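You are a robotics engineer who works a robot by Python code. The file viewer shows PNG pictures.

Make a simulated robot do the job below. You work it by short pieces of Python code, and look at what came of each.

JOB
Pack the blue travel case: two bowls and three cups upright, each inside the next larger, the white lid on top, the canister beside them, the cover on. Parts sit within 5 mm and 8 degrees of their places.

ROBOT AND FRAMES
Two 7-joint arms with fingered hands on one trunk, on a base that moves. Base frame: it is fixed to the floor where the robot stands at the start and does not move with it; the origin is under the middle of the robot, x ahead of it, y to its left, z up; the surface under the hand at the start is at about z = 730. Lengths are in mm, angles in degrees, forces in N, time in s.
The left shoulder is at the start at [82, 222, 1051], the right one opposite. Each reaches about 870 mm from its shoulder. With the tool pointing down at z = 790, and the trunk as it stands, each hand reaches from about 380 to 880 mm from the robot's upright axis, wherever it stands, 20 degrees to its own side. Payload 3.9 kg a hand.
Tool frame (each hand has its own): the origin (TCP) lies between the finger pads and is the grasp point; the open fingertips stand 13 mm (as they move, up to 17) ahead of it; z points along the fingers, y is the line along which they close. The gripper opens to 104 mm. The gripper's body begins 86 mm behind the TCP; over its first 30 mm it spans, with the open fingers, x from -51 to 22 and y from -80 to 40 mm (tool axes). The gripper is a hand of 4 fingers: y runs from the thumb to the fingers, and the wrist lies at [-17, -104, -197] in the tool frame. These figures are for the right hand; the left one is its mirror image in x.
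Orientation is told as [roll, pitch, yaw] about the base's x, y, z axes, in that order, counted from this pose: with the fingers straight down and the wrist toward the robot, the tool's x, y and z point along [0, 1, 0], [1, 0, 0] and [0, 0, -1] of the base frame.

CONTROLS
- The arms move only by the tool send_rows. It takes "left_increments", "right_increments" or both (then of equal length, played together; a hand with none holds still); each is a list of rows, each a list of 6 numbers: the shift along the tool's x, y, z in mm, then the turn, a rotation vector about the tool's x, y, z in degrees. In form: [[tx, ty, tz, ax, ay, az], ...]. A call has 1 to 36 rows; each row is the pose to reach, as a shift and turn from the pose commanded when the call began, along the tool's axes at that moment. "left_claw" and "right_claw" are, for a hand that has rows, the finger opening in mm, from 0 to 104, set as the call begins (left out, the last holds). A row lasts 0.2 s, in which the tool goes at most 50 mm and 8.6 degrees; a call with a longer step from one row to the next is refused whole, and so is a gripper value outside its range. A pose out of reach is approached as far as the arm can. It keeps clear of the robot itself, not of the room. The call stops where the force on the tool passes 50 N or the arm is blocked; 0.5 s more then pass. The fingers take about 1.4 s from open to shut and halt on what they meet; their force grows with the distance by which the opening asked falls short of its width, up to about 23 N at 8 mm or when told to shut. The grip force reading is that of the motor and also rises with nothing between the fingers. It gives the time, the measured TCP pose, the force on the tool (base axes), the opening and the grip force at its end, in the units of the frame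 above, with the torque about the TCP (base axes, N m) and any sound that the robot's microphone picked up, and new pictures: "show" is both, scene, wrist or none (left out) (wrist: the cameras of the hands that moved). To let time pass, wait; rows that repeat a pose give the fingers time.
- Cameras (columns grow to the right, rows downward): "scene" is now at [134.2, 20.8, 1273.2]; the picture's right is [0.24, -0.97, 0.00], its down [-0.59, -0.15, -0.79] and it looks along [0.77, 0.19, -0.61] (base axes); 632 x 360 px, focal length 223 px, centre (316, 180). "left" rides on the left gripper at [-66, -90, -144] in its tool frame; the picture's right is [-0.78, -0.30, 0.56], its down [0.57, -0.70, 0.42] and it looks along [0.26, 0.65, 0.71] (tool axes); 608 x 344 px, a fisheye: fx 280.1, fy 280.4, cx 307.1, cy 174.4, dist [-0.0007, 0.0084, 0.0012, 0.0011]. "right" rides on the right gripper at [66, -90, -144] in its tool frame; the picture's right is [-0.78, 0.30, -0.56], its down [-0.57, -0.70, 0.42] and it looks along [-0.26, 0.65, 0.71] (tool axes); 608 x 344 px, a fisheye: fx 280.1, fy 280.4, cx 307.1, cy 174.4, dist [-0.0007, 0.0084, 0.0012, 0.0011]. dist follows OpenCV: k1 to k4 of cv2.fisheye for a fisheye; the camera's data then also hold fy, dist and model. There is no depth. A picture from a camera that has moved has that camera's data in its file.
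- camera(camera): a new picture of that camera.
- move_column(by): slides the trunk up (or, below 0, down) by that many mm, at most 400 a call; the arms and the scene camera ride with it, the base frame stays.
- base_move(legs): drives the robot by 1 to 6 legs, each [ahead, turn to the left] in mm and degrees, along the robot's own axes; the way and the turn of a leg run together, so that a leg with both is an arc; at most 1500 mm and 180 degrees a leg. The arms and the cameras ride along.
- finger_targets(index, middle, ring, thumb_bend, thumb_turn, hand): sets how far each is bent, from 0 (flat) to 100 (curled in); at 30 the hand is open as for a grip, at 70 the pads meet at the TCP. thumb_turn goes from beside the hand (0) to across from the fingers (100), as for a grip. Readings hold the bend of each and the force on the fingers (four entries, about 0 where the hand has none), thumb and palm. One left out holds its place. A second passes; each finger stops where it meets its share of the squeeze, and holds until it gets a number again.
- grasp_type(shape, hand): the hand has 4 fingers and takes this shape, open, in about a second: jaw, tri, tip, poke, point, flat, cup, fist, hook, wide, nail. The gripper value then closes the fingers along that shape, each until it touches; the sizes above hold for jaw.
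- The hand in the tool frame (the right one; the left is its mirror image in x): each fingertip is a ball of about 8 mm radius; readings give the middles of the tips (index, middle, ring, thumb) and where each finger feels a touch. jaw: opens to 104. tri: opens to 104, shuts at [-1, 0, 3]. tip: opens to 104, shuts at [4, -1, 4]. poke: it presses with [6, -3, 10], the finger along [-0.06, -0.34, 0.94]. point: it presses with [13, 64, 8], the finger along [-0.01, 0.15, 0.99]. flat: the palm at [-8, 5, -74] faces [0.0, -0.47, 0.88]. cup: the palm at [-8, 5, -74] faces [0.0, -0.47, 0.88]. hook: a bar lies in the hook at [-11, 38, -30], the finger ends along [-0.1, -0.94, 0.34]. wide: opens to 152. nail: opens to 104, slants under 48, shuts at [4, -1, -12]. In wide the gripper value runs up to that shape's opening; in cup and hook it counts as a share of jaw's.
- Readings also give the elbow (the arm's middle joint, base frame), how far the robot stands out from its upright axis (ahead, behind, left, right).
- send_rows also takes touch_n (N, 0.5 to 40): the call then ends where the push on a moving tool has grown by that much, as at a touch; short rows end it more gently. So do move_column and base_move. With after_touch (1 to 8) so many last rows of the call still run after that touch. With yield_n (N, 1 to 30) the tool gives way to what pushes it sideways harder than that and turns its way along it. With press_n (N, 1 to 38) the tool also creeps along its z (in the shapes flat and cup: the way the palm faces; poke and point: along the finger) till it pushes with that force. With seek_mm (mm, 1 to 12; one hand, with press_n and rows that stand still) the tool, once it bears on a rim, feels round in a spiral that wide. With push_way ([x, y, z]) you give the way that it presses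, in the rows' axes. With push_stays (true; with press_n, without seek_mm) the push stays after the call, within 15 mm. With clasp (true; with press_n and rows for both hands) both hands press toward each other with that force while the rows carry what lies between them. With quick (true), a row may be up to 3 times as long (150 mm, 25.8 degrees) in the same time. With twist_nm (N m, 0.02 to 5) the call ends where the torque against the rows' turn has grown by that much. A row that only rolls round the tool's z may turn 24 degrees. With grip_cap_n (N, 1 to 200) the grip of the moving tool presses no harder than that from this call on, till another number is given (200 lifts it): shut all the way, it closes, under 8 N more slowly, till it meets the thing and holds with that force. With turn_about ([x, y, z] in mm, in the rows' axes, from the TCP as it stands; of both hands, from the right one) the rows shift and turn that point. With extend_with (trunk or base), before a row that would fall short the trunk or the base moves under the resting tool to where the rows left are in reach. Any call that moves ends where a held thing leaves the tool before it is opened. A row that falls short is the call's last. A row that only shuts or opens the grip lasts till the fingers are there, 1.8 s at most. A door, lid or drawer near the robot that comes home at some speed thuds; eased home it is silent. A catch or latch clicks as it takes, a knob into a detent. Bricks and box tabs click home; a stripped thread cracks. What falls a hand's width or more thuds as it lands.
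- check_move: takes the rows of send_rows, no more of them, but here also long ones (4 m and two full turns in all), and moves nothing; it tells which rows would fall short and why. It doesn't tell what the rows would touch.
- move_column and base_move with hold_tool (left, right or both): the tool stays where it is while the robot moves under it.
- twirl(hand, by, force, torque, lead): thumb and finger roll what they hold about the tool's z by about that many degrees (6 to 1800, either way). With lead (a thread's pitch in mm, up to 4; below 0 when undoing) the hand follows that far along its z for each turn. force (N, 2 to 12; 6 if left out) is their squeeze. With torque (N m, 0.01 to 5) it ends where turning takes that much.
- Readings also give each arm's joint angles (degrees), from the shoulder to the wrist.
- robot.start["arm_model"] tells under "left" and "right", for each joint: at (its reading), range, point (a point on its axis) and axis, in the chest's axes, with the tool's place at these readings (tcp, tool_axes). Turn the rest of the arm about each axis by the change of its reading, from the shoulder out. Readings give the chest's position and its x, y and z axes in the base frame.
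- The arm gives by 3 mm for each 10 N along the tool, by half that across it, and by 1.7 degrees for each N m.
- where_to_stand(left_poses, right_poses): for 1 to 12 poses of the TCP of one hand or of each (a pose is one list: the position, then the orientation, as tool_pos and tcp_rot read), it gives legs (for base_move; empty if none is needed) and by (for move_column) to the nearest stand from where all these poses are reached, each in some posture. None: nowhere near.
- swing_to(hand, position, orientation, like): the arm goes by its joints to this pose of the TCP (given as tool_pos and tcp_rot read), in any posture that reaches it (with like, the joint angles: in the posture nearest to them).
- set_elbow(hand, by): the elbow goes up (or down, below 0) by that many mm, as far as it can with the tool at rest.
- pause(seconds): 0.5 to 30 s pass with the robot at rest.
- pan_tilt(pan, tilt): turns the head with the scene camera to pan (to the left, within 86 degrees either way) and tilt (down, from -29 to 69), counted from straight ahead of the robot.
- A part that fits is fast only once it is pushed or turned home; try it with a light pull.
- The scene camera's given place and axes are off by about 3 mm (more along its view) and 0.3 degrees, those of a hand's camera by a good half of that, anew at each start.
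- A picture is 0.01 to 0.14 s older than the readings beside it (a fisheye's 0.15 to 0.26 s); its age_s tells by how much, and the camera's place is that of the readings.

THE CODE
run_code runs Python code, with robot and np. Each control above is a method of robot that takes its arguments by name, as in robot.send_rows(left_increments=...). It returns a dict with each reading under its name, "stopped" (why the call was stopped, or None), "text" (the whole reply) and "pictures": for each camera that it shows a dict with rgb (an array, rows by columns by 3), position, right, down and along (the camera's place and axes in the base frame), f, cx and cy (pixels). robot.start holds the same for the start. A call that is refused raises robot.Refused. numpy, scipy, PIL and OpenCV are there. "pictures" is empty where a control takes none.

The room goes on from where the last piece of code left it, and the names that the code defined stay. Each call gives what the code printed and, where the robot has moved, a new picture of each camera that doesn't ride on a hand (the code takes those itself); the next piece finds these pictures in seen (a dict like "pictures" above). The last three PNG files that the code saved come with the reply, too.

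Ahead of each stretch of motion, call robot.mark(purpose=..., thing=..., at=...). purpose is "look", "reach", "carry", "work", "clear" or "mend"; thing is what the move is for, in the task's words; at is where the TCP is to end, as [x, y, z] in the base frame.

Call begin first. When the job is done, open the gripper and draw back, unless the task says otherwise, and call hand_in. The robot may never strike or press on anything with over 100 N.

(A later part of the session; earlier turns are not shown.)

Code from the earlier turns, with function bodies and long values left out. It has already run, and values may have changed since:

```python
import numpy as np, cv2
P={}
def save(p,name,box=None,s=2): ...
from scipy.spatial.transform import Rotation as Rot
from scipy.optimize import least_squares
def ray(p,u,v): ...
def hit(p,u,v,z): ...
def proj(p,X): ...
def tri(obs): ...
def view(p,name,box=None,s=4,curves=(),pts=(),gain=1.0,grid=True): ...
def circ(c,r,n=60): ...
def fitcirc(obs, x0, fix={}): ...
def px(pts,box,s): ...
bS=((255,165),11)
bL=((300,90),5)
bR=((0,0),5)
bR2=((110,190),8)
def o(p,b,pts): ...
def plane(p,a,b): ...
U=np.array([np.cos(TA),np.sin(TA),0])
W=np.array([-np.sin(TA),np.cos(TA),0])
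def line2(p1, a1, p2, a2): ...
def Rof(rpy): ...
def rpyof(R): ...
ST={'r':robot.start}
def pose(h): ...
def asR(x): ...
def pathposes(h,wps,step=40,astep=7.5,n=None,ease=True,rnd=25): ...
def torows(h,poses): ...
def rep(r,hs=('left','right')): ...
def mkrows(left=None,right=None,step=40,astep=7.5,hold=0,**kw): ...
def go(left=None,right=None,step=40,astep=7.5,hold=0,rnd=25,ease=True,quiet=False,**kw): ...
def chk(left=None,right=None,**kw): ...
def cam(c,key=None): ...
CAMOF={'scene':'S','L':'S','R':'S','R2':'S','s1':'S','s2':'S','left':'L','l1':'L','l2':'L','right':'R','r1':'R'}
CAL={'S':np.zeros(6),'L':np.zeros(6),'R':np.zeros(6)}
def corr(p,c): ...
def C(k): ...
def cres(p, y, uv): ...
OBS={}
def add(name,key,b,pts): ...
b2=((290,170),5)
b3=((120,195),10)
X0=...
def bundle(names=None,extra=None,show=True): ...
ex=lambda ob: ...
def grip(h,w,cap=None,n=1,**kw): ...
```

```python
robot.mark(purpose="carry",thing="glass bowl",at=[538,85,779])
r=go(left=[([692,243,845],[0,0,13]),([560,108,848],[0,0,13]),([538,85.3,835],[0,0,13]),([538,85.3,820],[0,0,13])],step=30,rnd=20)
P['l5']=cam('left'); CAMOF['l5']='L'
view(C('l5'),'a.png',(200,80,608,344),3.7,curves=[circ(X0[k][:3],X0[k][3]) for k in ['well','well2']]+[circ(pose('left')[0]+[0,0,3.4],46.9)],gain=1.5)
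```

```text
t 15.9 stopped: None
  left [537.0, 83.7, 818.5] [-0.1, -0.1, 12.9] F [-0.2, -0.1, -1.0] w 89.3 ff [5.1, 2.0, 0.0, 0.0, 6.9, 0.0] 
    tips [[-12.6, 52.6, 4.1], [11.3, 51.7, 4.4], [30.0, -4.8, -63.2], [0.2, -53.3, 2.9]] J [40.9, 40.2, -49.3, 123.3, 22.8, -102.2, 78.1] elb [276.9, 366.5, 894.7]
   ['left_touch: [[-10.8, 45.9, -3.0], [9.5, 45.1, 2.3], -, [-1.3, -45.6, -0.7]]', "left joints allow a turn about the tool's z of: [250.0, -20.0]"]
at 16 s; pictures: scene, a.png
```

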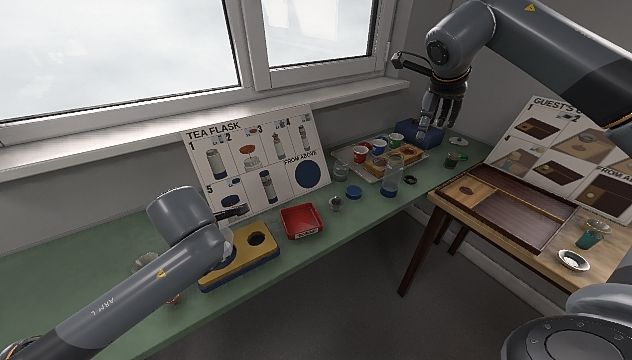

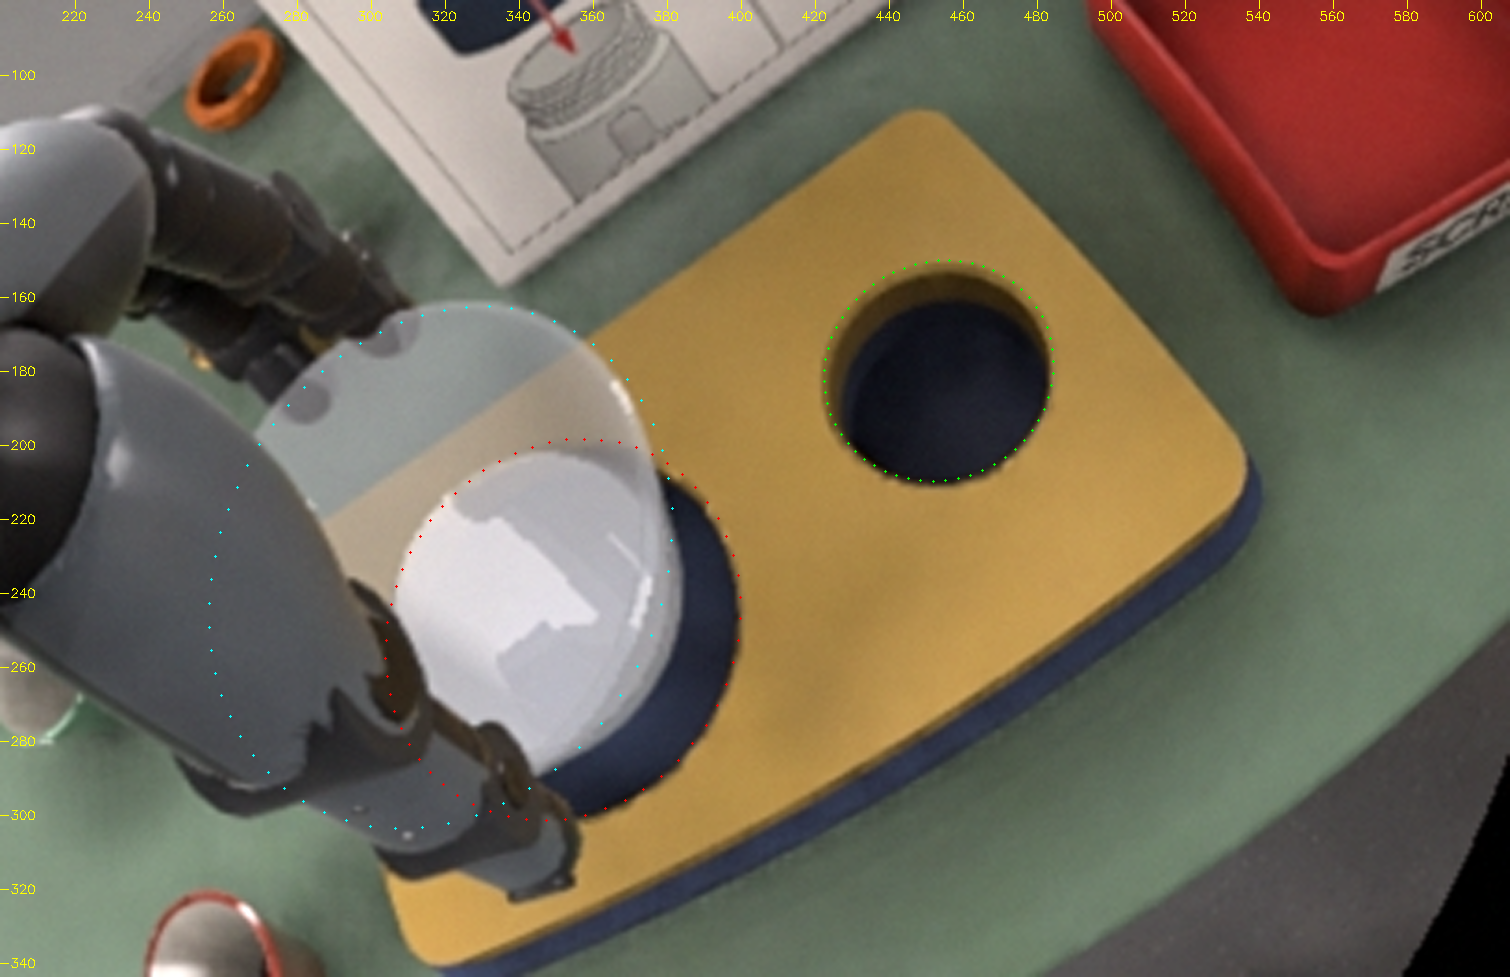

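```python
r=go(left=[([537.4,84.2,792],[0,0,13])],step=20)
r=go(left=[([537.4,84.2,774],[0,0,13])],step=2.5,touch_n=2.5,ease=False)
P['l6']=cam('left'); CAMOF['l6']='L'
view(C('l6'),'a.png',(200,80,608,344),3.7,curves=[circ(X0[k][:3],X0[k][3]) for k in ['well','well2']]+[circ(pose('left')[0]+[0,0,3.4],46.9)],gain=1.5)
```

```text
t 16.8 stopped: None
  left [538.8, 84.5, 792.9] [0.1, -0.1, 12.7] F [-0.2, -0.6, -0.3] w 91.5 ff [4.8, 1.9, 0.1, 0.0, 6.2, 0.0] 
    tips [[-12.6, 52.6, 4.1], [11.3, 51.7, 4.4], [29.6, -3.1, -63.7], [0.2, -53.3, 2.9]] J [38.8, 40.3, -51.3, 121.7, 20.1, -98.9, 78.5] elb [271.4, 368.4, 884.9]
   ['left_touch: [[-11.0, 45.0, -3.0], [10.1, 45.1, 1.9], -, [-1.7, -46.1, -0.1]]', "left joints allow a turn about the tool's z of: [250.0, -80.0]"]
t 18.3 stopped: stopped in row 5 (left hand): the force on the tool changed by as much as was asked; the commanded pose now lies on the row's line, as far along as the tool got
  left [538.5, 84.7, 786.2] [0.0, 0.0, 12.7] F [0.2, 0.6, 1.3] w 92.2 ff [4.4, 1.9, 0.1, 0.0, 6.0, 0.0] 
    tips [[-12.6, 52.6, 4.1], [11.3, 51.7, 4.4], [29.6, -3.1, -63.7], [0.8, -54.3, 4.0]] J [38.1, 40.2, -51.8, 121.4, 19.4, -98.2, 78.8] elb [266.4, 371.3, 882.2]
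   ['left_touch: [[-12.2, 47.3, -2.8], [10.1, 45.6, 2.8], -, [-1.4, -45.7, 0.0]]', "left joints allow a turn about the tool's z of: [250.0, -80.0]", "stopped in row 5 (left hand): the force on the tool changed by as much as was asked; the commanded pose now lies on the row's line, as far along as the tool got"]
at 18 s; pictures: scene, a.png
```

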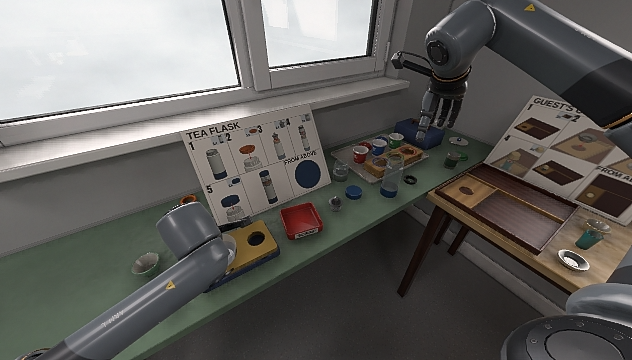

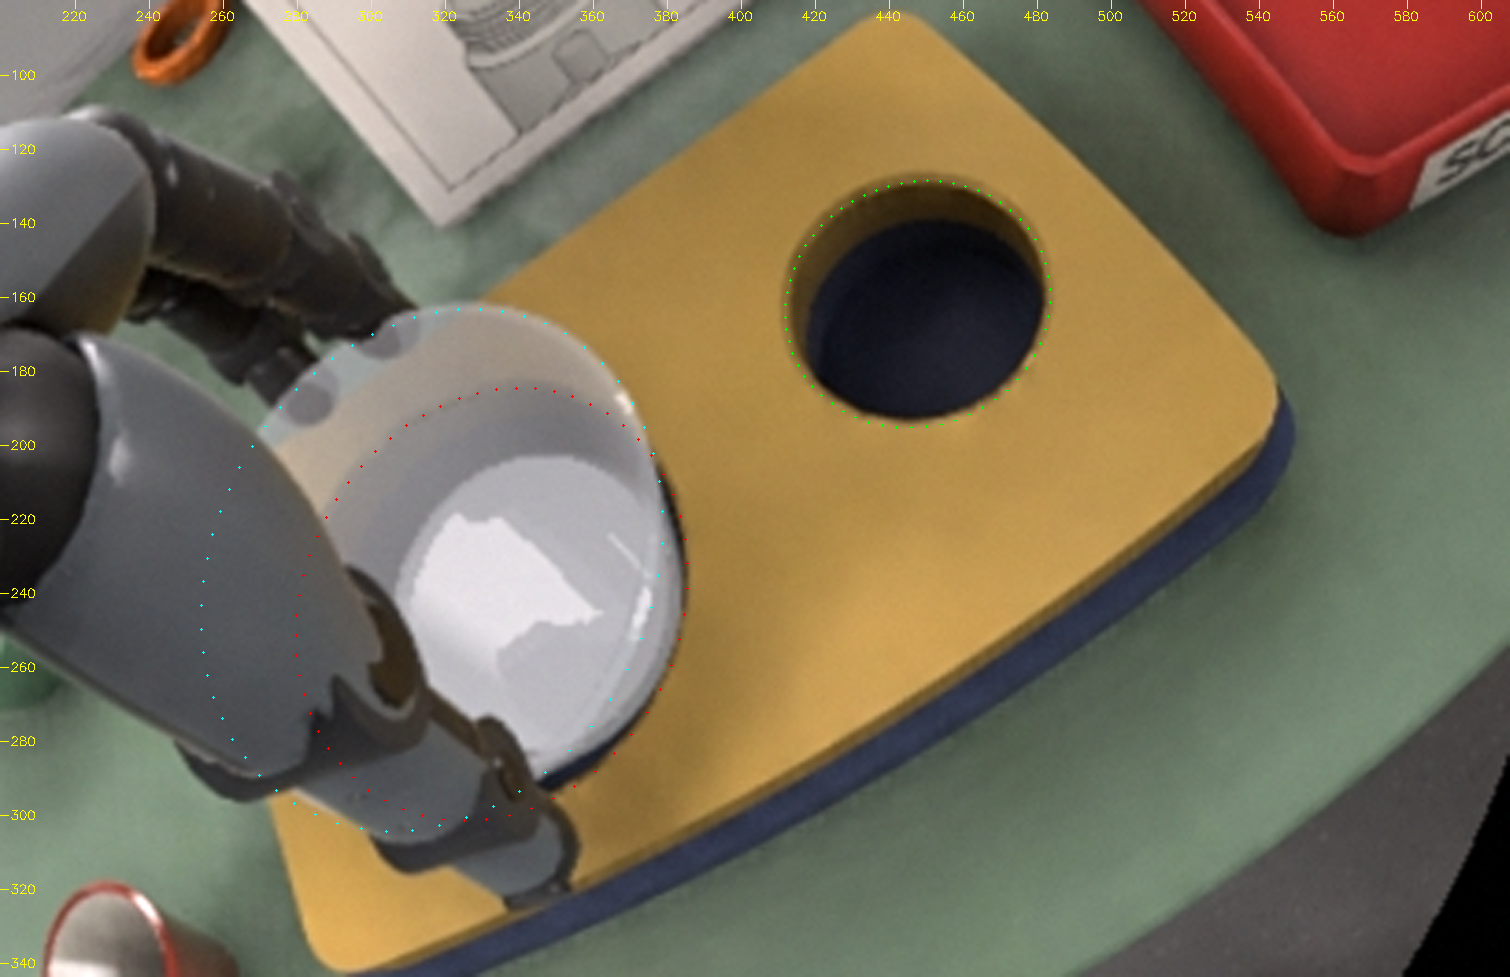

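```python
robot.mark(purpose="clear",thing="glass bowl",at=[500,130,900])
r=grip('left',104)
r=go(left=[([538,85,830],[0,0,13]),([480,200,940],[0,0,13])],step=35)
P['l7']=cam('left'); CAMOF['l7']='L'; P['s7']=cam('scene'); CAMOF['s7']='S'
wl=X0['well']
view(C('l7'),'a.png',(300,60,608,300),5,curves=[circ(wl[:3],wl[3]),circ([wl[0],wl[1],789.6],46.9),circ([wl[0],wl[1],744.3],32)],gain=1.5)
view(C('s7'),'b.png',(170,200,300,300),10,curves=[circ(wl[:3],wl[3]),circ([wl[0],wl[1],789.6],46.9)],gain=1.4)
for yaw in (-60,-40):
  for h in ('left','right'):
    r=robot.where_to_stand(**{h+'_poses':[[995,-1040,780,0,0,yaw]]}); print(h,yaw,r['text'])
```

```text
t 23.4 stopped: None
  left [537.9, 84.7, 785.3] [0.0, -0.1, 12.7] F [0.3, 0.5, 0.7] w 98.0 ff [0.1, 0.0, 0.1, 0.0, 0.0, 0.0] 
    tips [[-12.6, 59.2, 2.8], [11.1, 59.2, 4.1], [30.0, -7.4, -54.1], [-0.1, -61.2, 1.2]] J [38.1, 40.3, -51.8, 121.4, 19.4, -98.1, 78.7] elb [266.4, 371.3, 882.2]
   ['left_mean force: [-0.03, -0.02, 0.05]', 'right_mean force: [0.03, 0.0, -0.02]', "left joints allow a turn about the tool's z of: [250.0, -80.0]"]
   grip 0.1 bend [31.0, 30.0, 95.0, 32.0, 98.0]
t 25.6 stopped: None
  left [478.1, 200.9, 939.7] [-0.1, -0.1, 13.3] F [0.0, -0.2, -0.4] w 98.0 ff [0.0, 0.1, 0.0, 0.0, 0.1, 0.0] 
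    tips [[-12.2, 58.6, 2.6], [11.1, 59.2, 4.1], [30.0, -7.4, -54.1], [-0.1, -61.2, 1.2]] J [36.3, 66.7, -21.6, 143.5, 52.9, -105.9, 75.7] elb [217.9, 464.9, 977.6]
   ["left joints allow a turn about the tool's z of: [250.0, -90.0]"]
left -60 legs: [[0.0, -71.6], [711.5, 0.0], [0.0, -18.4]]
by: 0.0
right -60 legs: [[0.0, -35.5], [645.2, 0.0], [0.0, 35.5]]
by: 100.0
left -40 legs: [[0.0, -71.6], [711.5, 0.0], [0.0, -18.4]]
by: 0.0
right -40 legs: [[0.0, -35.5], [645.2, 0.0], [0.0, 35.5]]
by: 100.0
at 26 s; pictures: scene, a.png, b.png
```

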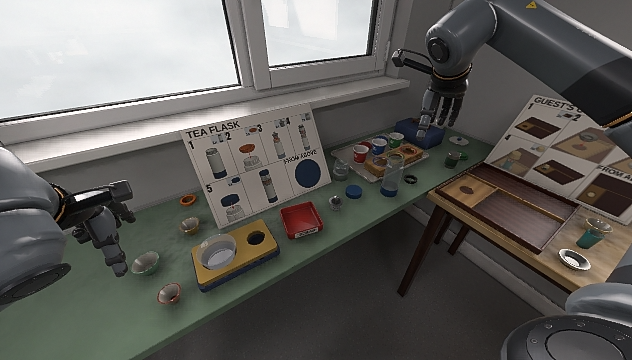

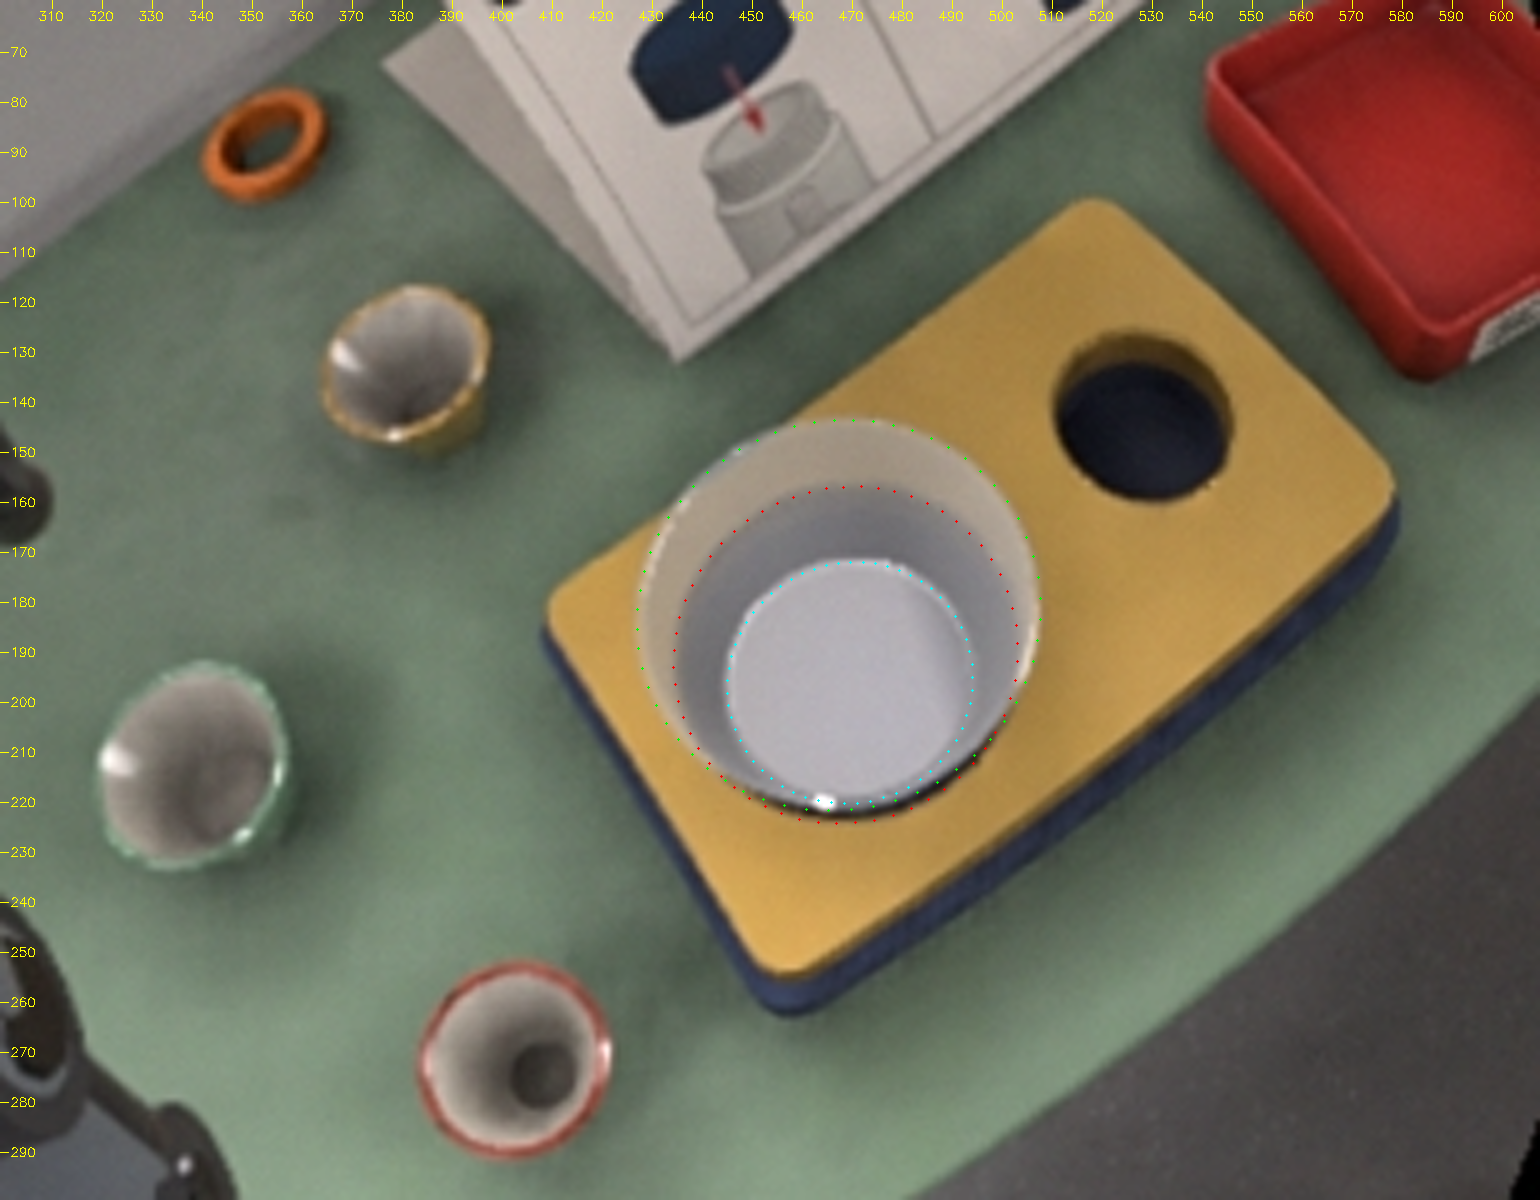

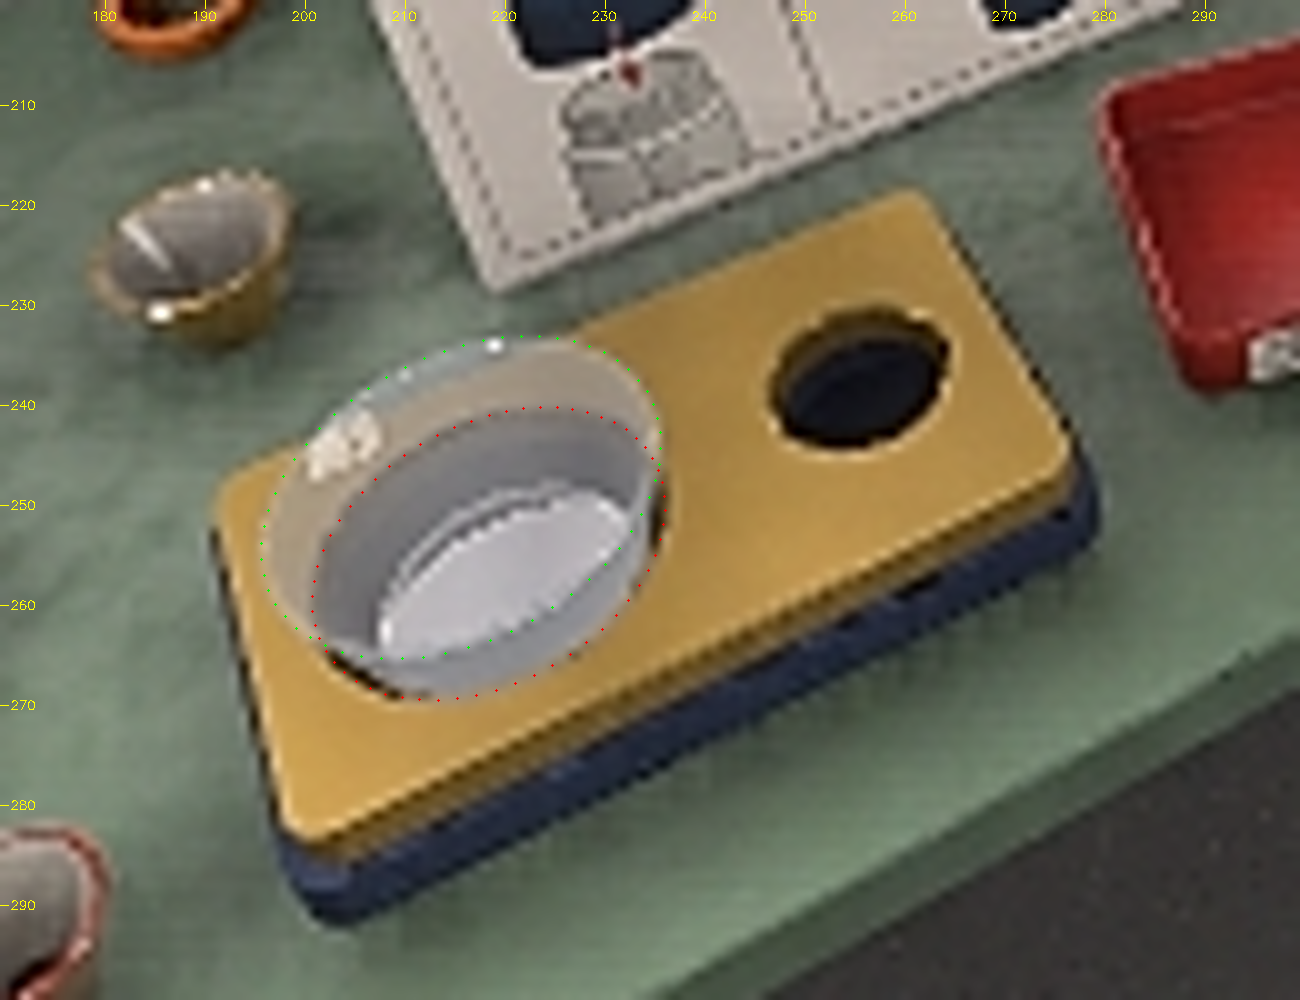

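```python
robot.mark(purpose="look",thing="the way to the white bowl",at=[520,-470,1030])
r=robot.pan_tilt(pan=-20,tilt=69); ST['r']=r; P['dn']=r['pictures']['scene']; CAMOF['dn']='S'
print(r['stands out'],r['robot x, y, heading'],r['chest position'],P['dn']['position'])
view(C('dn'),'a.png',None,2.5,gain=1.8,curves=[circ([0,0,0],300),circ([0,0,300],300),circ([0,0,730],150)])
```

```text
[572.0, 235.0, 539.0, 560.0] [-3.7, 0.3, 0.2] [0.1, -0.3, 1043.5] [ 102.8  -19.4 1231. ]
at 27 s; pictures: scene, a.png
```

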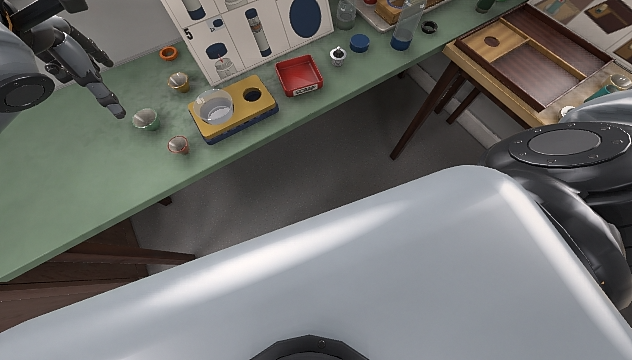

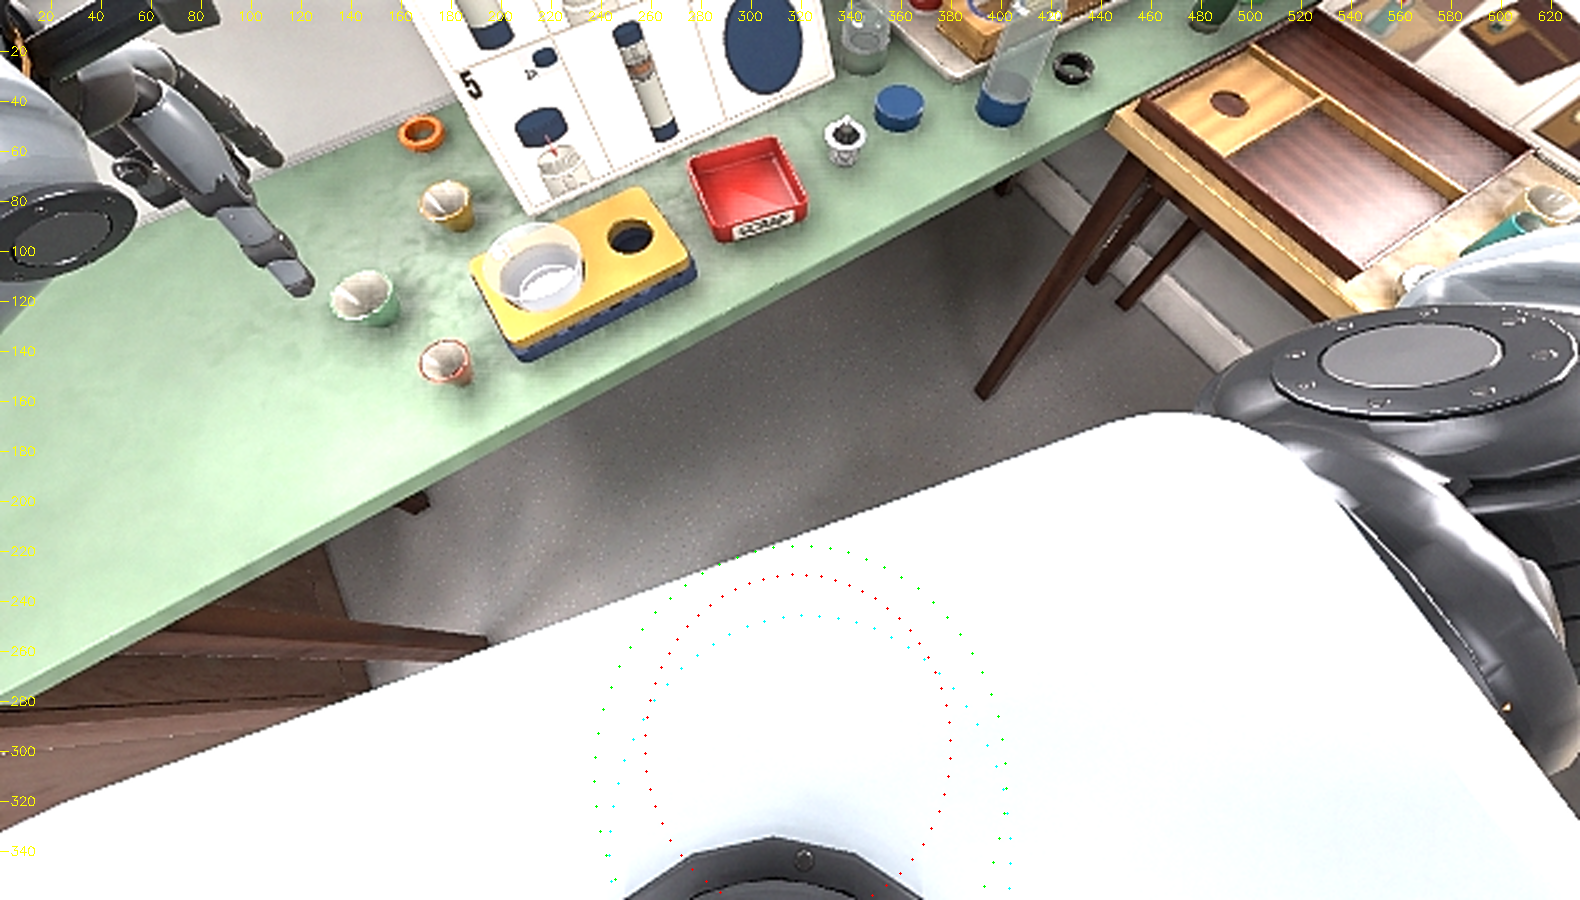

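```python
AM=robot.start['arm_model']
def fk(h,q):
    m=AM[h]; Rr=np.eye(3); t=np.zeros(3); pts=[]
    for i in range(7):
        a=np.array(m['axis'][i]); a/=np.linalg.norm(a); p=np.array(m['point'][i])
        pts.append(Rr@p+t)
        Ri=Rot.from_rotvec(a*np.radians(q[i]-m['at'][i])).as_matrix()
        t=Rr@(p-Ri@p)+t; Rr=Rr@Ri
    return Rr@np.array(m['tcp'])+t, Rr@np.array(m['tool_axes']).T, np.array(pts)
r=ST['r']
for h in ('left','right'):
    p,R,pts=fk(h,r[h+'_joint angles']); print(p+r['chest position'],r[h+'_tool_pos'],rpyof(R),pts[3]+r['chest position'],r[h+'_elbow'])
def ik(h,p,R,q0,wq=0.02):
    lo,hi=np.array(AM[h]['range']).T; q0=np.clip(np.array(q0,float),lo+3.1,hi-3.1)
    def res(q):
        a,B,_=fk(h,q); return np.r_[a-p,np.degrees(Rot.from_matrix(B@R.T).as_rotvec())*3,wq*(q-q0)]
    s=least_squares(res,q0,bounds=(lo+3,hi-3),max_nfev=60)
    return s.x,np.linalg.norm(s.fun[:3]),np.linalg.norm(s.fun[3:6])/3
def uw(u,w,z=0): return u*U+w*W+np.array([0,0,z])
def tochest(p,R,stand,cz=1045):
    Z=Rot.from_euler('z',stand[2],degrees=True).as_matrix()
    return Z.T@(np.array(p)-[stand[0],stand[1],cz]),Z.T@asR(R)
WB=np.array([997,-1043,775.])
for (u,w) in [(130,-440),(160,-470),(190,-500)]:
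  for hd in (13,0,-15,-30):
    b=uw(u,w); out=[]
    for yaw in (-20,-40,-60):
        q,e,ea=ik('right',*tochest(WB,[0,0,yaw],(b[0],b[1],hd)),r['right_joint angles'])
        out.append((yaw,round(e),round(ea),round(q[3])))
    print(u,w,hd,out)
```

```text
[478.6 200.1 939.5] [478.3, 200.8, 939.8] [-0.1 -0.1 13.2] [221.  466.4 974.8] [220.2, 465.5, 975.9]
[ 520.2 -469.1 1028.3] [519.8, -469.8, 1029.8] [  0.1   0.  -59.8] [ 148.5 -498.  1112.9] [147.5, -497.9, 1115.2]
130 -440 13 [(-20, 32, 17, 28), (-40, 23, 8, 10), (-60, 24, 8, 7)]
130 -440 0 [(-20, 42, 19, 21), (-40, 36, 11, 9), (-60, 39, 12, 7)]
130 -440 -15 [(-20, 67, 22, 13), (-40, 66, 16, 7), (-60, 68, 18, 7)]
130 -440 -30 [(-20, 106, 27, 10), (-40, 107, 22, 7), (-60, 110, 24, 7)]
160 -470 13 [(-20, 19, 13, 38), (-40, 4, 2, 18), (-60, 2, 1, 7)]
160 -470 0 [(-20, 24, 13, 30), (-40, 13, 5, 10), (-60, 15, 5, 7)]
160 -470 -15 [(-20, 41, 17, 18), (-40, 37, 11, 7), (-60, 41, 12, 7)]
160 -470 -30 [(-20, 75, 22, 11), (-40, 75, 18, 6), (-60, 78, 19, 7)]
190 -500 13 [(-20, 10, 8, 49), (-40, 0, 0, 41), (-60, 0, 0, 41)]
190 -500 0 [(-20, 12, 9, 41), (-40, 0, 0, 28), (-60, 0, 0, 24)]
190 -500 -15 [(-20, 22, 12, 27), (-40, 13, 4, 8), (-60, 17, 6, 7)]
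190 -500 -30 [(-20, 48, 17, 15), (-40, 45, 12, 7), (-60, 49, 14, 7)]
at 27 s; pictures: none, as the robot has not moved
```

```python
def uwz(X): return np.array([X@U,X@W,X[2]])
for n,ob in [('guest card TL',[('s1',533.3,95.3),('r1',425,65.5),('R',968/2.5,234/2.5)]),
             ('flask top',[('s1',395.5,156.8),('r1',196.5,178.5),('scene',240+1350/4,100+490/4)]),
             ('wood corner',[('s1',427.3,193),('r1',250.5,211),('dn',442.5,49)]),
             ('tea card TR',[('s1',309,103),('scene',470.5,120)])]:
    X,e=tri([(C(k),u,v) for k,u,v in ob]); print(n,X,uwz(X),e)
print('guest BL',uwz(hit(C('s1'),483,162,740)))
print('wood edge',uwz(hit(C('dn'),540,124,740)),uwz(hit(C('R'),1575/2.5,730/2.5,740)))
print('green edge',uwz(hit(C('dn'),100,220,730)),uwz(hit(C('dn'),400,60,730)))
print('wood leg',uwz(hit(C('dn'),393,158,0)))
chk(left=[([420,300,980],[0,0,-70])])
```

```text
guest card TL [  680.5 -1138.8   992. ] [  398.1 -1265.5   992. ] [array([-0.1,  0.8]), array([ 1. , -0.8]), array([-0.3,  0.2])]
flask top [ 624.4 -485.2  881.5] [ 494.9 -616.7  881.5] [array([-0.3,  1.4]), array([-1.2, -0.4]), array([ 2.4, -1.2])]
wood corner [ 575.6 -624.7  722.4] [ 415.1 -741.1  722.4] [array([-1.5,  1.6]), array([ 2.2, -0.1]), array([ 0.9, -1.8])]
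tea card TR [ 883.9 -281.4 1001. ] [ 794.6 -478.5 1001. ] [array([-0., -0.]), array([-0.,  0.])]
guest BL [  400.  -1109.9   740. ]
wood edge [  64.9 -722.7  740. ] [-403.1 -737.9  740. ]
green edge [443.7 298.4 730. ] [ 443.6 -581.4  730. ]
wood leg [ 357.8 -788.7   -0. ]
every row is in reach
left fingertips at the last pose, as now bent (base frame): [[429.0, 241.0, 978.0], [451.0, 248.0, 977.0], [447.0, 317.0, 1035.0], [400.0, 356.0, 980.0]]
at 27 s; pictures: scene
```

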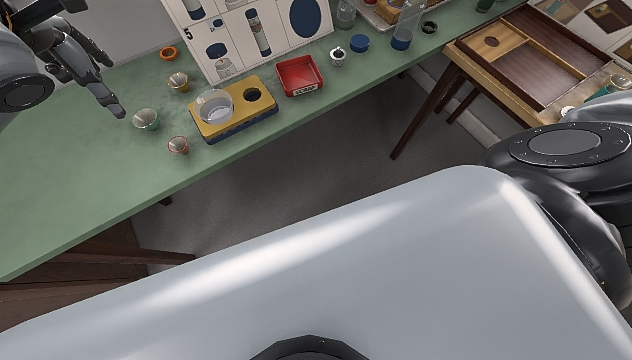

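```python
robot.mark(purpose="clear",thing="left hand, drawn in for the drive",at=[400,320,970])
r=go(left=[([400,320,970],[0,0,-75])])
P['l8']=cam('left'); CAMOF['l8']='L'
view(C('l8'),'a.png',None,2.5,gain=2.0,curves=[circ([0,0,0],250),circ([0,0,300],250),circ([0,0,730],120)])
print(r['stands out'])
```

```text
t 30.0 stopped: None
  left [400.9, 319.4, 972.0] [-0.1, 0.2, -74.9] F [0.2, 0.4, 0.2] w 98.1 ff [0.0, 0.1, 0.1, 0.0, 0.0, 0.0] 
    tips [[-12.2, 58.6, 2.6], [11.1, 59.2, 4.1], [30.0, -7.4, -54.1], [-0.1, -61.2, 1.2]] J [8.6, 64.8, 30.3, 125.0, 114.2, -105.2, -29.5] elb [128.3, 491.0, 942.4]
   ["left joints allow a turn about the tool's z of: [70.0, -50.0]"]
[573.0, 235.0, 565.0, 561.0]
at 30 s; pictures: scene, a.png
```

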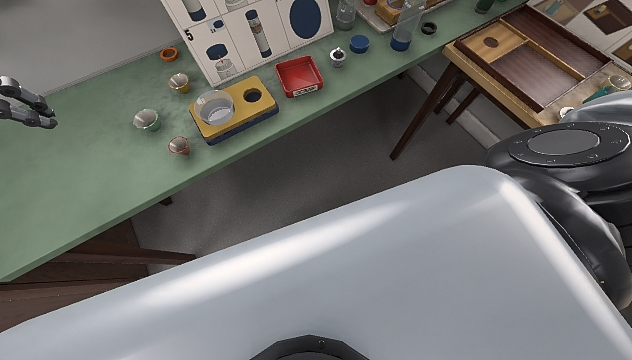

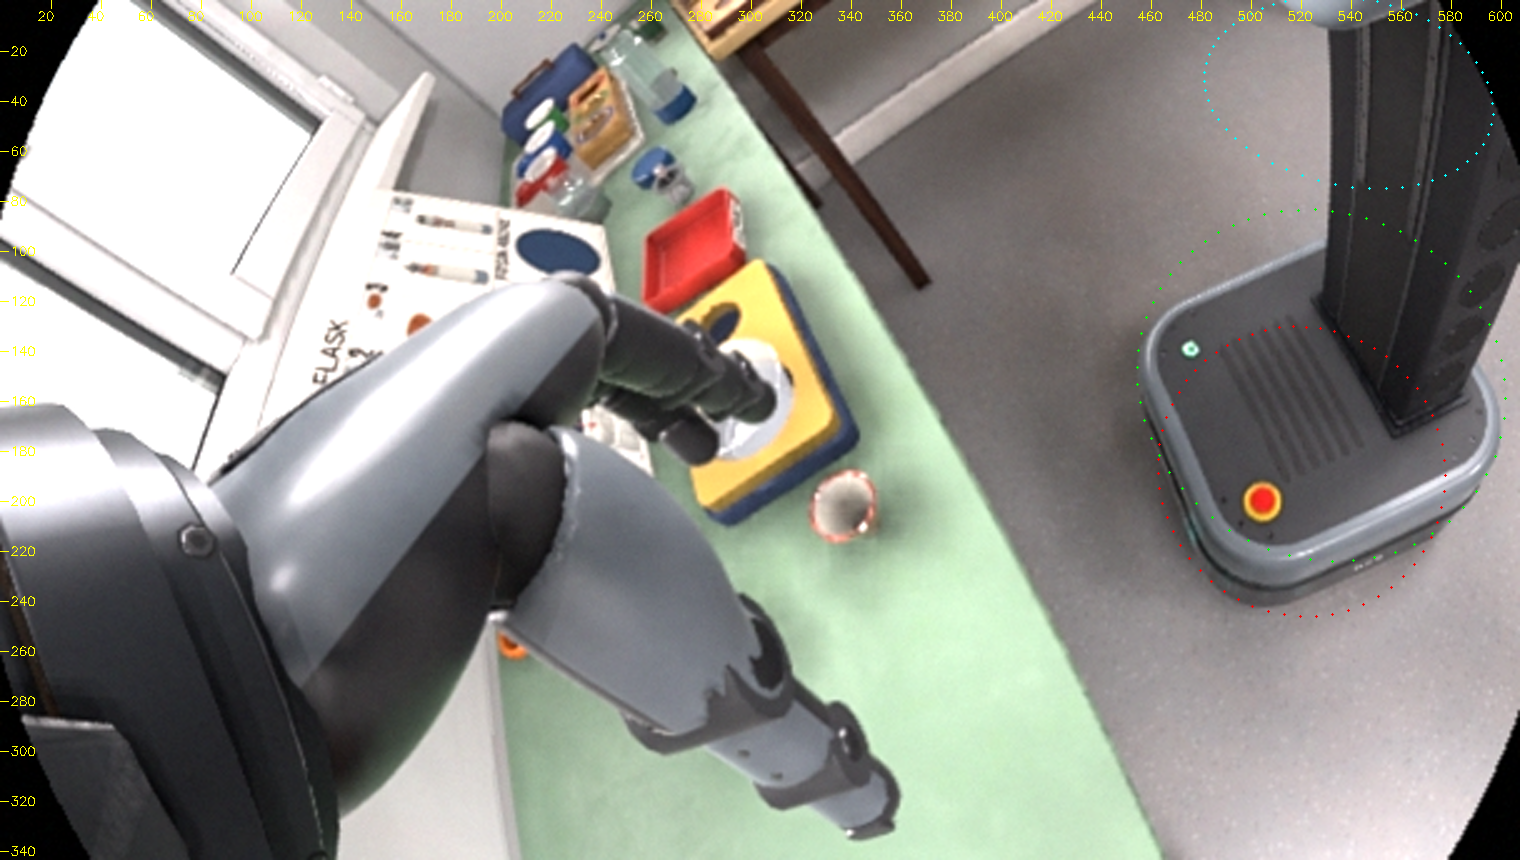

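```python
c=C('l8')
for z in (180,220,260):
    print(z,[hit(c,u/2.5,v/2.5,z)[:2] for u,v in [(1145,370),(1215,535),(1400,535),(1497,430),(1250,268),(1395,430),(1465,400),(1320,300)]])
print([hit(c,u/2.5,v/2.5,30)[:2] for u,v in [(1260,603),(1420,560),(1190,540)]])
for z in (750,800,850,900): print('chest bottom',z,hit(c,1340/2.5,27/2.5,z),hit(c,1310/2.5,10/2.5,z))
r=ST['r']
def reach(h,p,yaw,stand,cz=1045,pitch=0,q0=None):
    q,e,ea=ik(h,*tochest(p,[0,pitch,yaw],stand,cz),q0 if q0 is not None else ST['r'][h+'_joint angles'])
    return q,e,ea
for (u,w,hd) in [(220,-500,13),(250,-480,13),(250,-480,25),(280,-450,13),(280,-450,25),(280,-480,20)]:
    b=uw(u,w); st=(b[0],b[1],hd); out=[]
    for n,h,p,yaws in [('wb','right',WB,(-35,-50)),('lid','right',[839,-1051,750],(-40,-60)),('can','right',[692,-851,770],(-50,)),('cover','right',[935,-865,820],(-77,)),('Rwell','right',[538,85,800],(50,75,100)),('Lwell','left',[538,85,800],(13,50)),('Lyel','left',[673,165,765],(13,50)),('Lred','left',[473,191,765],(13,50))]:
        for yaw in yaws:
            q,e,ea=reach(h,p,yaw,st,q0=robot.start[h+'_joint angles']); out.append(f"{n}{yaw}:{e:.0f}/{ea:.0f}/{q[3]:.0f}")
    print(u,w,hd,' '.join(out))
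```

```text
180 [array([ 205.8, -161.2]), array([205.9, 112.4]), array([-33., 213.]), array([-239.6,  146.7]), array([ -27.4, -251.7]), array([-94.8,  81.7]), array([-218. ,   88.4]), array([ -98.4, -148.5])]
220 [array([ 210.4, -137.8]), array([210.6, 124.2]), array([-18.1, 220.4]), array([-215.8,  157. ]), array([ -12.8, -224.4]), array([-77.2,  94.8]), array([-195.2,  101.1]), array([ -80.8, -125.6])]
260 [array([ 215.1, -114.4]), array([215.2, 135.9]), array([ -3.2, 227.9]), array([-192.1,  167.2]), array([   1.9, -197.1]), array([-59.7, 107.8]), array([-172.4,  113.9]), array([ -63.1, -102.7])]
[array([158.2, 193. ]), array([-103.1,  232.3]), array([228.4,  60.8])]
chest bottom 750 [-22.3 -33.  750. ] [-16.6 -66.3 750. ]
chest bottom 800 [ 23.8  24.4 800. ] [ 28.7  -4.3 800. ]
chest bottom 850 [ 69.9  81.8 850. ] [ 74.1  57.6 850. ]
chest bottom 900 [116.1 139.2 900. ] [119.4 119.5 900. ]
220 -500 13 wb-35:0/0/48 wb-50:0/0/50 lid-40:0/0/84 lid-60:0/0/85 can-50:3/1/141 cover-77:0/0/90 Rwell50:28/9/51 Rwell75:17/5/47 Rwell100:16/10/47 Lwell13:14/4/141 Lwell50:23/5/141 Lyel13:0/0/115 Lyel50:0/0/123 Lred13:0/0/124 Lred50:0/0/129
250 -480 13 wb-35:0/0/48 wb-50:0/0/50 lid-40:0/0/83 lid-60:0/0/84 can-50:15/3/141 cover-77:0/0/93 Rwell50:19/6/56 Rwell75:7/2/51 Rwell100:8/6/51 Lwell13:32/7/139 Lwell50:46/19/141 Lyel13:0/0/125 Lyel50:0/0/130 Lred13:5/1/123 Lred50:11/1/125
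250 -480 25 wb-35:1/1/50 wb-50:0/0/52 lid-40:0/0/83 lid-60:0/0/83 can-50:44/6/141 cover-77:0/0/98 Rwell50:0/0/58 Rwell75:0/0/63 Rwell100:1/1/58 Lwell13:6/3/141 Lwell50:16/7/141 Lyel13:0/0/117 Lyel50:0/0/121 Lred13:0/0/131 Lred50:0/0/136
280 -450 13 wb-35:3/2/47 wb-50:0/0/46 lid-40:0/0/74 lid-60:0/0/80 can-50:26/5/139 cover-77:0/0/94 Rwell50:7/2/61 Rwell75:0/0/63 Rwell100:2/2/60 Lwell13:47/11/141 Lwell50:56/27/141 Lyel13:0/0/129 Lyel50:0/0/138 Lred13:14/4/134 Lred50:28/3/132
280 -450 25 wb-35:5/4/49 wb-50:0/0/54 lid-40:0/0/78 lid-60:0/0/76 can-50:40/9/141 cover-77:0/0/98 Rwell50:0/0/71 Rwell75:0/0/75 Rwell100:0/0/72 Lwell13:22/9/141 Lwell50:48/16/141 Lyel13:0/0/126 Lyel50:0/0/129 Lred13:0/0/139 Lred50:0/0/141
280 -480 20 wb-35:5/3/62 wb-50:0/0/59 lid-40:0/0/86 lid-60:0/0/87 can-50:45/7/141 cover-77:0/0/102 Rwell50:6/2/55 Rwell75:0/0/60 Rwell100:1/1/56 Lwell13:20/7/141 Lwell50:43/21/141 Lyel13:0/0/127 Lyel50:0/0/128 Lred13:0/0/130 Lred50:1/0/130
at 30 s; pictures: none, as the robot has not moved
```

```python
def emul(h,wps,stand,dz):
    r=ST['r']; x,y,hd=r['robot x, y, heading']
    Zs=Rot.from_euler('z',stand[2],degrees=True).as_matrix(); Zc=Rot.from_euler('z',hd,degrees=True).as_matrix()
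    out=[]
    for p,o_ in wps:
        pl=Zs.T@(np.array(p,float)-[stand[0],stand[1],dz]); out.append((Zc@pl+[x,y,0],Zc@Zs.T@asR(o_)))
    rows=torows(h,out)
    rr=robot.check_move(**{h+'_increments':rows})
    return rr['text'].split('\n')[0][:260]
for (u,w,hd,dz) in [(280,-450,25,100),(280,-450,32,100),(300,-440,30,100),(260,-460,30,100),(300,-440,30,150)]:
    b=uw(u,w); st=(b[0],b[1],hd)
    print('==',u,w,hd,dz)
    print(' wb  ',emul('right',[([900,-900,950],[0,0,-45]),(WB+[0,0,100],[0,0,-45]),(WB,[0,0,-45])],st,dz))
    print(' well',emul('right',[([850,-600,1000],[0,0,-10]),([720,-200,950],[0,0,45]),([538,85,870],[0,0,80]),([538,85,790],[0,0,80])],st,dz))
    print(' can ',emul('right',[([692,-851,900],[0,0,-77]),([692,-851,770],[0,0,-77])],st,dz))
    print(' Lwell',emul('left',[([538,85,880],[0,0,13]),([538,85,790],[0,0,13]),([538,85,880],[0,0,13]),([473,191,850],[0,0,13]),([473,191,760],[0,0,13])],st,dz))
```

```text
== 280 -450 25 100
 wb   every row is in reach
 well right hand would fall short: row 2, 3, 4 (row 2: joint 1, 4 at its end (1 is at the shoulder); short by 354.0 mm and 46.0 degrees; another posture of the arm reaches the last pose; with extend_with the robot looks for a place from which the rows are in reach)
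 can  every row is in reach
 Lwell left hand would fall short: row 1, 2, 3, 4 (row 1: joint 1, 4 at its end (1 is at the shoulder); short by 86.0 mm and 27.0 degrees; another posture of the arm reaches the last pose; with extend_with the robot looks for a place from which the rows are in reach)
== 280 -450 32 100
 wb   every row is in reach
 well right hand would fall short: row 2, 3, 4 (row 2: joint 1, 4 at its end (1 is at the shoulder); short by 401.0 mm and 52.0 degrees; another posture of the arm reaches the last pose; with extend_with the robot looks for a place from which the rows are in reach)
 can  every row is in reach
 Lwell left hand would fall short: row 1, 2, 3 (row 1: joint 1, 4 at its end (1 is at the shoulder); short by 65.0 mm and 19.0 degrees; another posture of the arm reaches the last pose; with extend_with the robot looks for a place from which the rows are in reach)
== 300 -440 30 100
 wb   right hand would fall short: row 3 (row 3: joint 7 at its end (1 is at the shoulder); short by 14.0 mm and 0.0 degrees; another posture of the arm reaches the last pose; with extend_with the robot looks for a place from which the rows are in reach)
 well right hand would fall short: row 2, 3, 4 (row 2: joint 1, 4 at its end (1 is at the shoulder); short by 414.0 mm and 54.0 degrees; another posture of the arm reaches the last pose; with extend_with the robot looks for a place from which the rows are in reach)
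 can  every row is in reach
 Lwell left hand would fall short: row 1, 2, 3, 4 (row 1: joint 1, 4 at its end (1 is at the shoulder); short by 87.0 mm and 25.0 degrees; another posture of the arm reaches the last pose; with extend_with the robot looks for a place from which the rows are in reach)
== 260 -460 30 100
 wb   every row is in reach
 well right hand would fall short: row 2, 3, 4 (row 2: joint 1, 4 at its end (1 is at the shoulder); short by 342.0 mm and 45.0 degrees; another posture of the arm reaches the last pose; with extend_with the robot looks for a place from which the rows are in reach)
 can  every row is in reach
 Lwell left hand would fall short: row 1, 3 (row 1: joint 1, 4 at its end (1 is at the shoulder); short by 46.0 mm and 14.0 degrees; another posture of the arm reaches the last pose; with extend_with the robot looks for a place from which the rows are in reach)
== 300 -440 30 150
 wb   right hand would fall short: row 3 (row 3: joint 7 at its end (1 is at the shoulder); short by 67.0 mm and 0.0 degrees; another posture of the arm reaches the last pose; with extend_with the robot looks for a place from which the rows are in reach)
 well right hand would fall short: row 1, 2, 3, 4 (row 1: joint 1, 4 at its end (1 is at the shoulder); short by 6.0 mm and 0.0 degrees; another posture of the arm reaches the last pose; with extend_with the robot looks for a place from which the rows are in reach)
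 can  every row is in reach
 Lwell left hand would fall short: row 1, 2, 3, 4 (row 1: joint 1, 4 at its end (1 is at the shoulder); short by 108.0 mm and 25.0 degrees; another posture of the arm reaches the last pose; with extend_with the robot looks for a place from which the rows are in reach
at 30 s; pictures: scene
```

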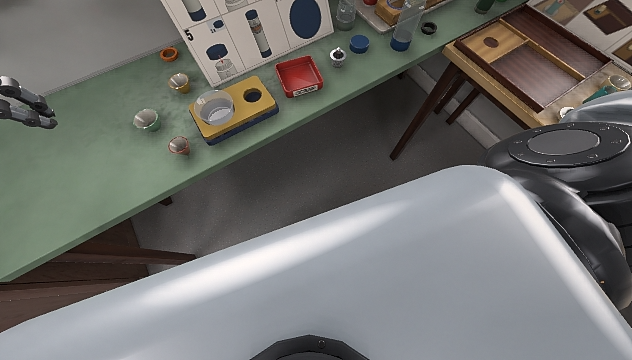

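```python
for (u,w,hd,dz) in [(250,-455,5,60),(250,-455,5,100),(270,-455,5,60),(270,-455,5,100),(270,-455,13,100),(290,-450,5,100)]:
    b=uw(u,w); st=(b[0],b[1],hd); out=[]
    for n,h,p,yaws in [('wb','right',WB,(-40,-50,-60)),('lid','right',[839,-1051,750],(-50,)),('can','right',[692,-851,770],(-50,-77)),('cover','right',[935,-865,820],(-77,))]:
        for yaw in yaws:
            q,e,ea=reach(h,p,yaw,st,cz=1045+dz); out.append(f"{n}{yaw}:{e:.0f}/{ea:.0f}/{q[3]:.0f}")
    print(u,w,hd,dz,' '.join(out))
    print('    ',emul('right',[([900,-900,950],[0,0,-50]),(WB+[0,0,100],[0,0,-50]),(WB,[0,0,-50])],st,dz))
for (u,w,hd,dz) in [(60,-455,45,60),(60,-455,45,100),(100,-400,45,100)]:
    b=uw(u,w); st=(b[0],b[1],hd); out=[]
    for n,h,p,yaws in [('well','right',[538,85,790],(45,70)),('w2','right',[558,-10,780],(45,)),('cov','right',[548,45,840],(13,)),('Lwell','left',[538,85,790],(13,45)),('Lyel','left',[673,165,762],(30,)),('Lgr','left',[578,259,760],(45,)),('Lred','left',[473,191,762],(45,))]:
        for yaw in yaws:
            q,e,ea=reach(h,p,yaw,st,cz=1045+dz,q0=robot.start[h+'_joint angles']); out.append(f"{n}{yaw}:{e:.0f}/{ea:.0f}/{q[3]:.0f}")
    print(u,w,hd,dz,' '.join(out))
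    print('    ',emul('right',[([650,-250,950],[0,0,20]),([538,85,870],[0,0,60]),([538,85,790],[0,0,60]),([548,45,900],[0,0,13]),([548,45,830],[0,0,13])],st,dz))
```

```text
250 -455 5 60 wb-40:0/0/28 wb-50:0/0/30 wb-60:0/0/29 lid-50:0/0/69 can-50:0/0/133 can-77:0/0/128 cover-77:0/0/84
     every row is in reach
250 -455 5 100 wb-40:3/1/24 wb-50:0/0/21 wb-60:0/0/20 lid-50:0/0/65 can-50:0/0/129 can-77:0/0/124 cover-77:0/0/81
     every row is in reach
270 -455 5 60 wb-40:0/0/35 wb-50:0/0/37 wb-60:0/0/37 lid-50:0/0/72 can-50:0/0/135 can-77:0/0/131 cover-77:0/0/88
     every row is in reach
270 -455 5 100 wb-40:1/0/29 wb-50:0/0/31 wb-60:0/0/30 lid-50:0/0/68 can-50:0/0/131 can-77:0/0/127 cover-77:0/0/85
     every row is in reach
270 -455 13 100 wb-40:1/1/34 wb-50:0/0/36 wb-60:0/0/36 lid-50:0/0/69 can-50:0/0/134 can-77:0/0/129 cover-77:0/0/89
     every row is in reach
290 -450 5 100 wb-40:1/0/33 wb-50:0/0/35 wb-60:0/0/35 lid-50:0/0/68 can-50:0/0/133 can-77:0/0/128 cover-77:0/0/88
     every row is in reach
60 -455 45 60 well45:0/0/68 well70:0/0/68 w245:0/0/92 cov13:0/0/71 Lwell13:0/0/100 Lwell45:0/0/101 Lyel30:0/0/42 Lgr45:0/0/53 Lred45:0/0/95
     every row is in reach
60 -455 45 100 well45:0/0/64 well70:0/0/65 w245:0/0/89 cov13:0/0/69 Lwell13:0/0/96 Lwell45:0/0/97 Lyel30:0/0/30 Lgr45:0/0/46 Lred45:0/0/90
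     every row is in reach
100 -400 45 100 well45:0/0/85 well70:0/0/85 w245:0/0/106 cov13:0/0/88 Lwell13:0/0/109 Lwell45:0/0/109 Lyel30:0/0/63 Lgr45:0/0/72 Lred45:0/0/105
     every row is in reach
at 30 s; pictures: scene
```

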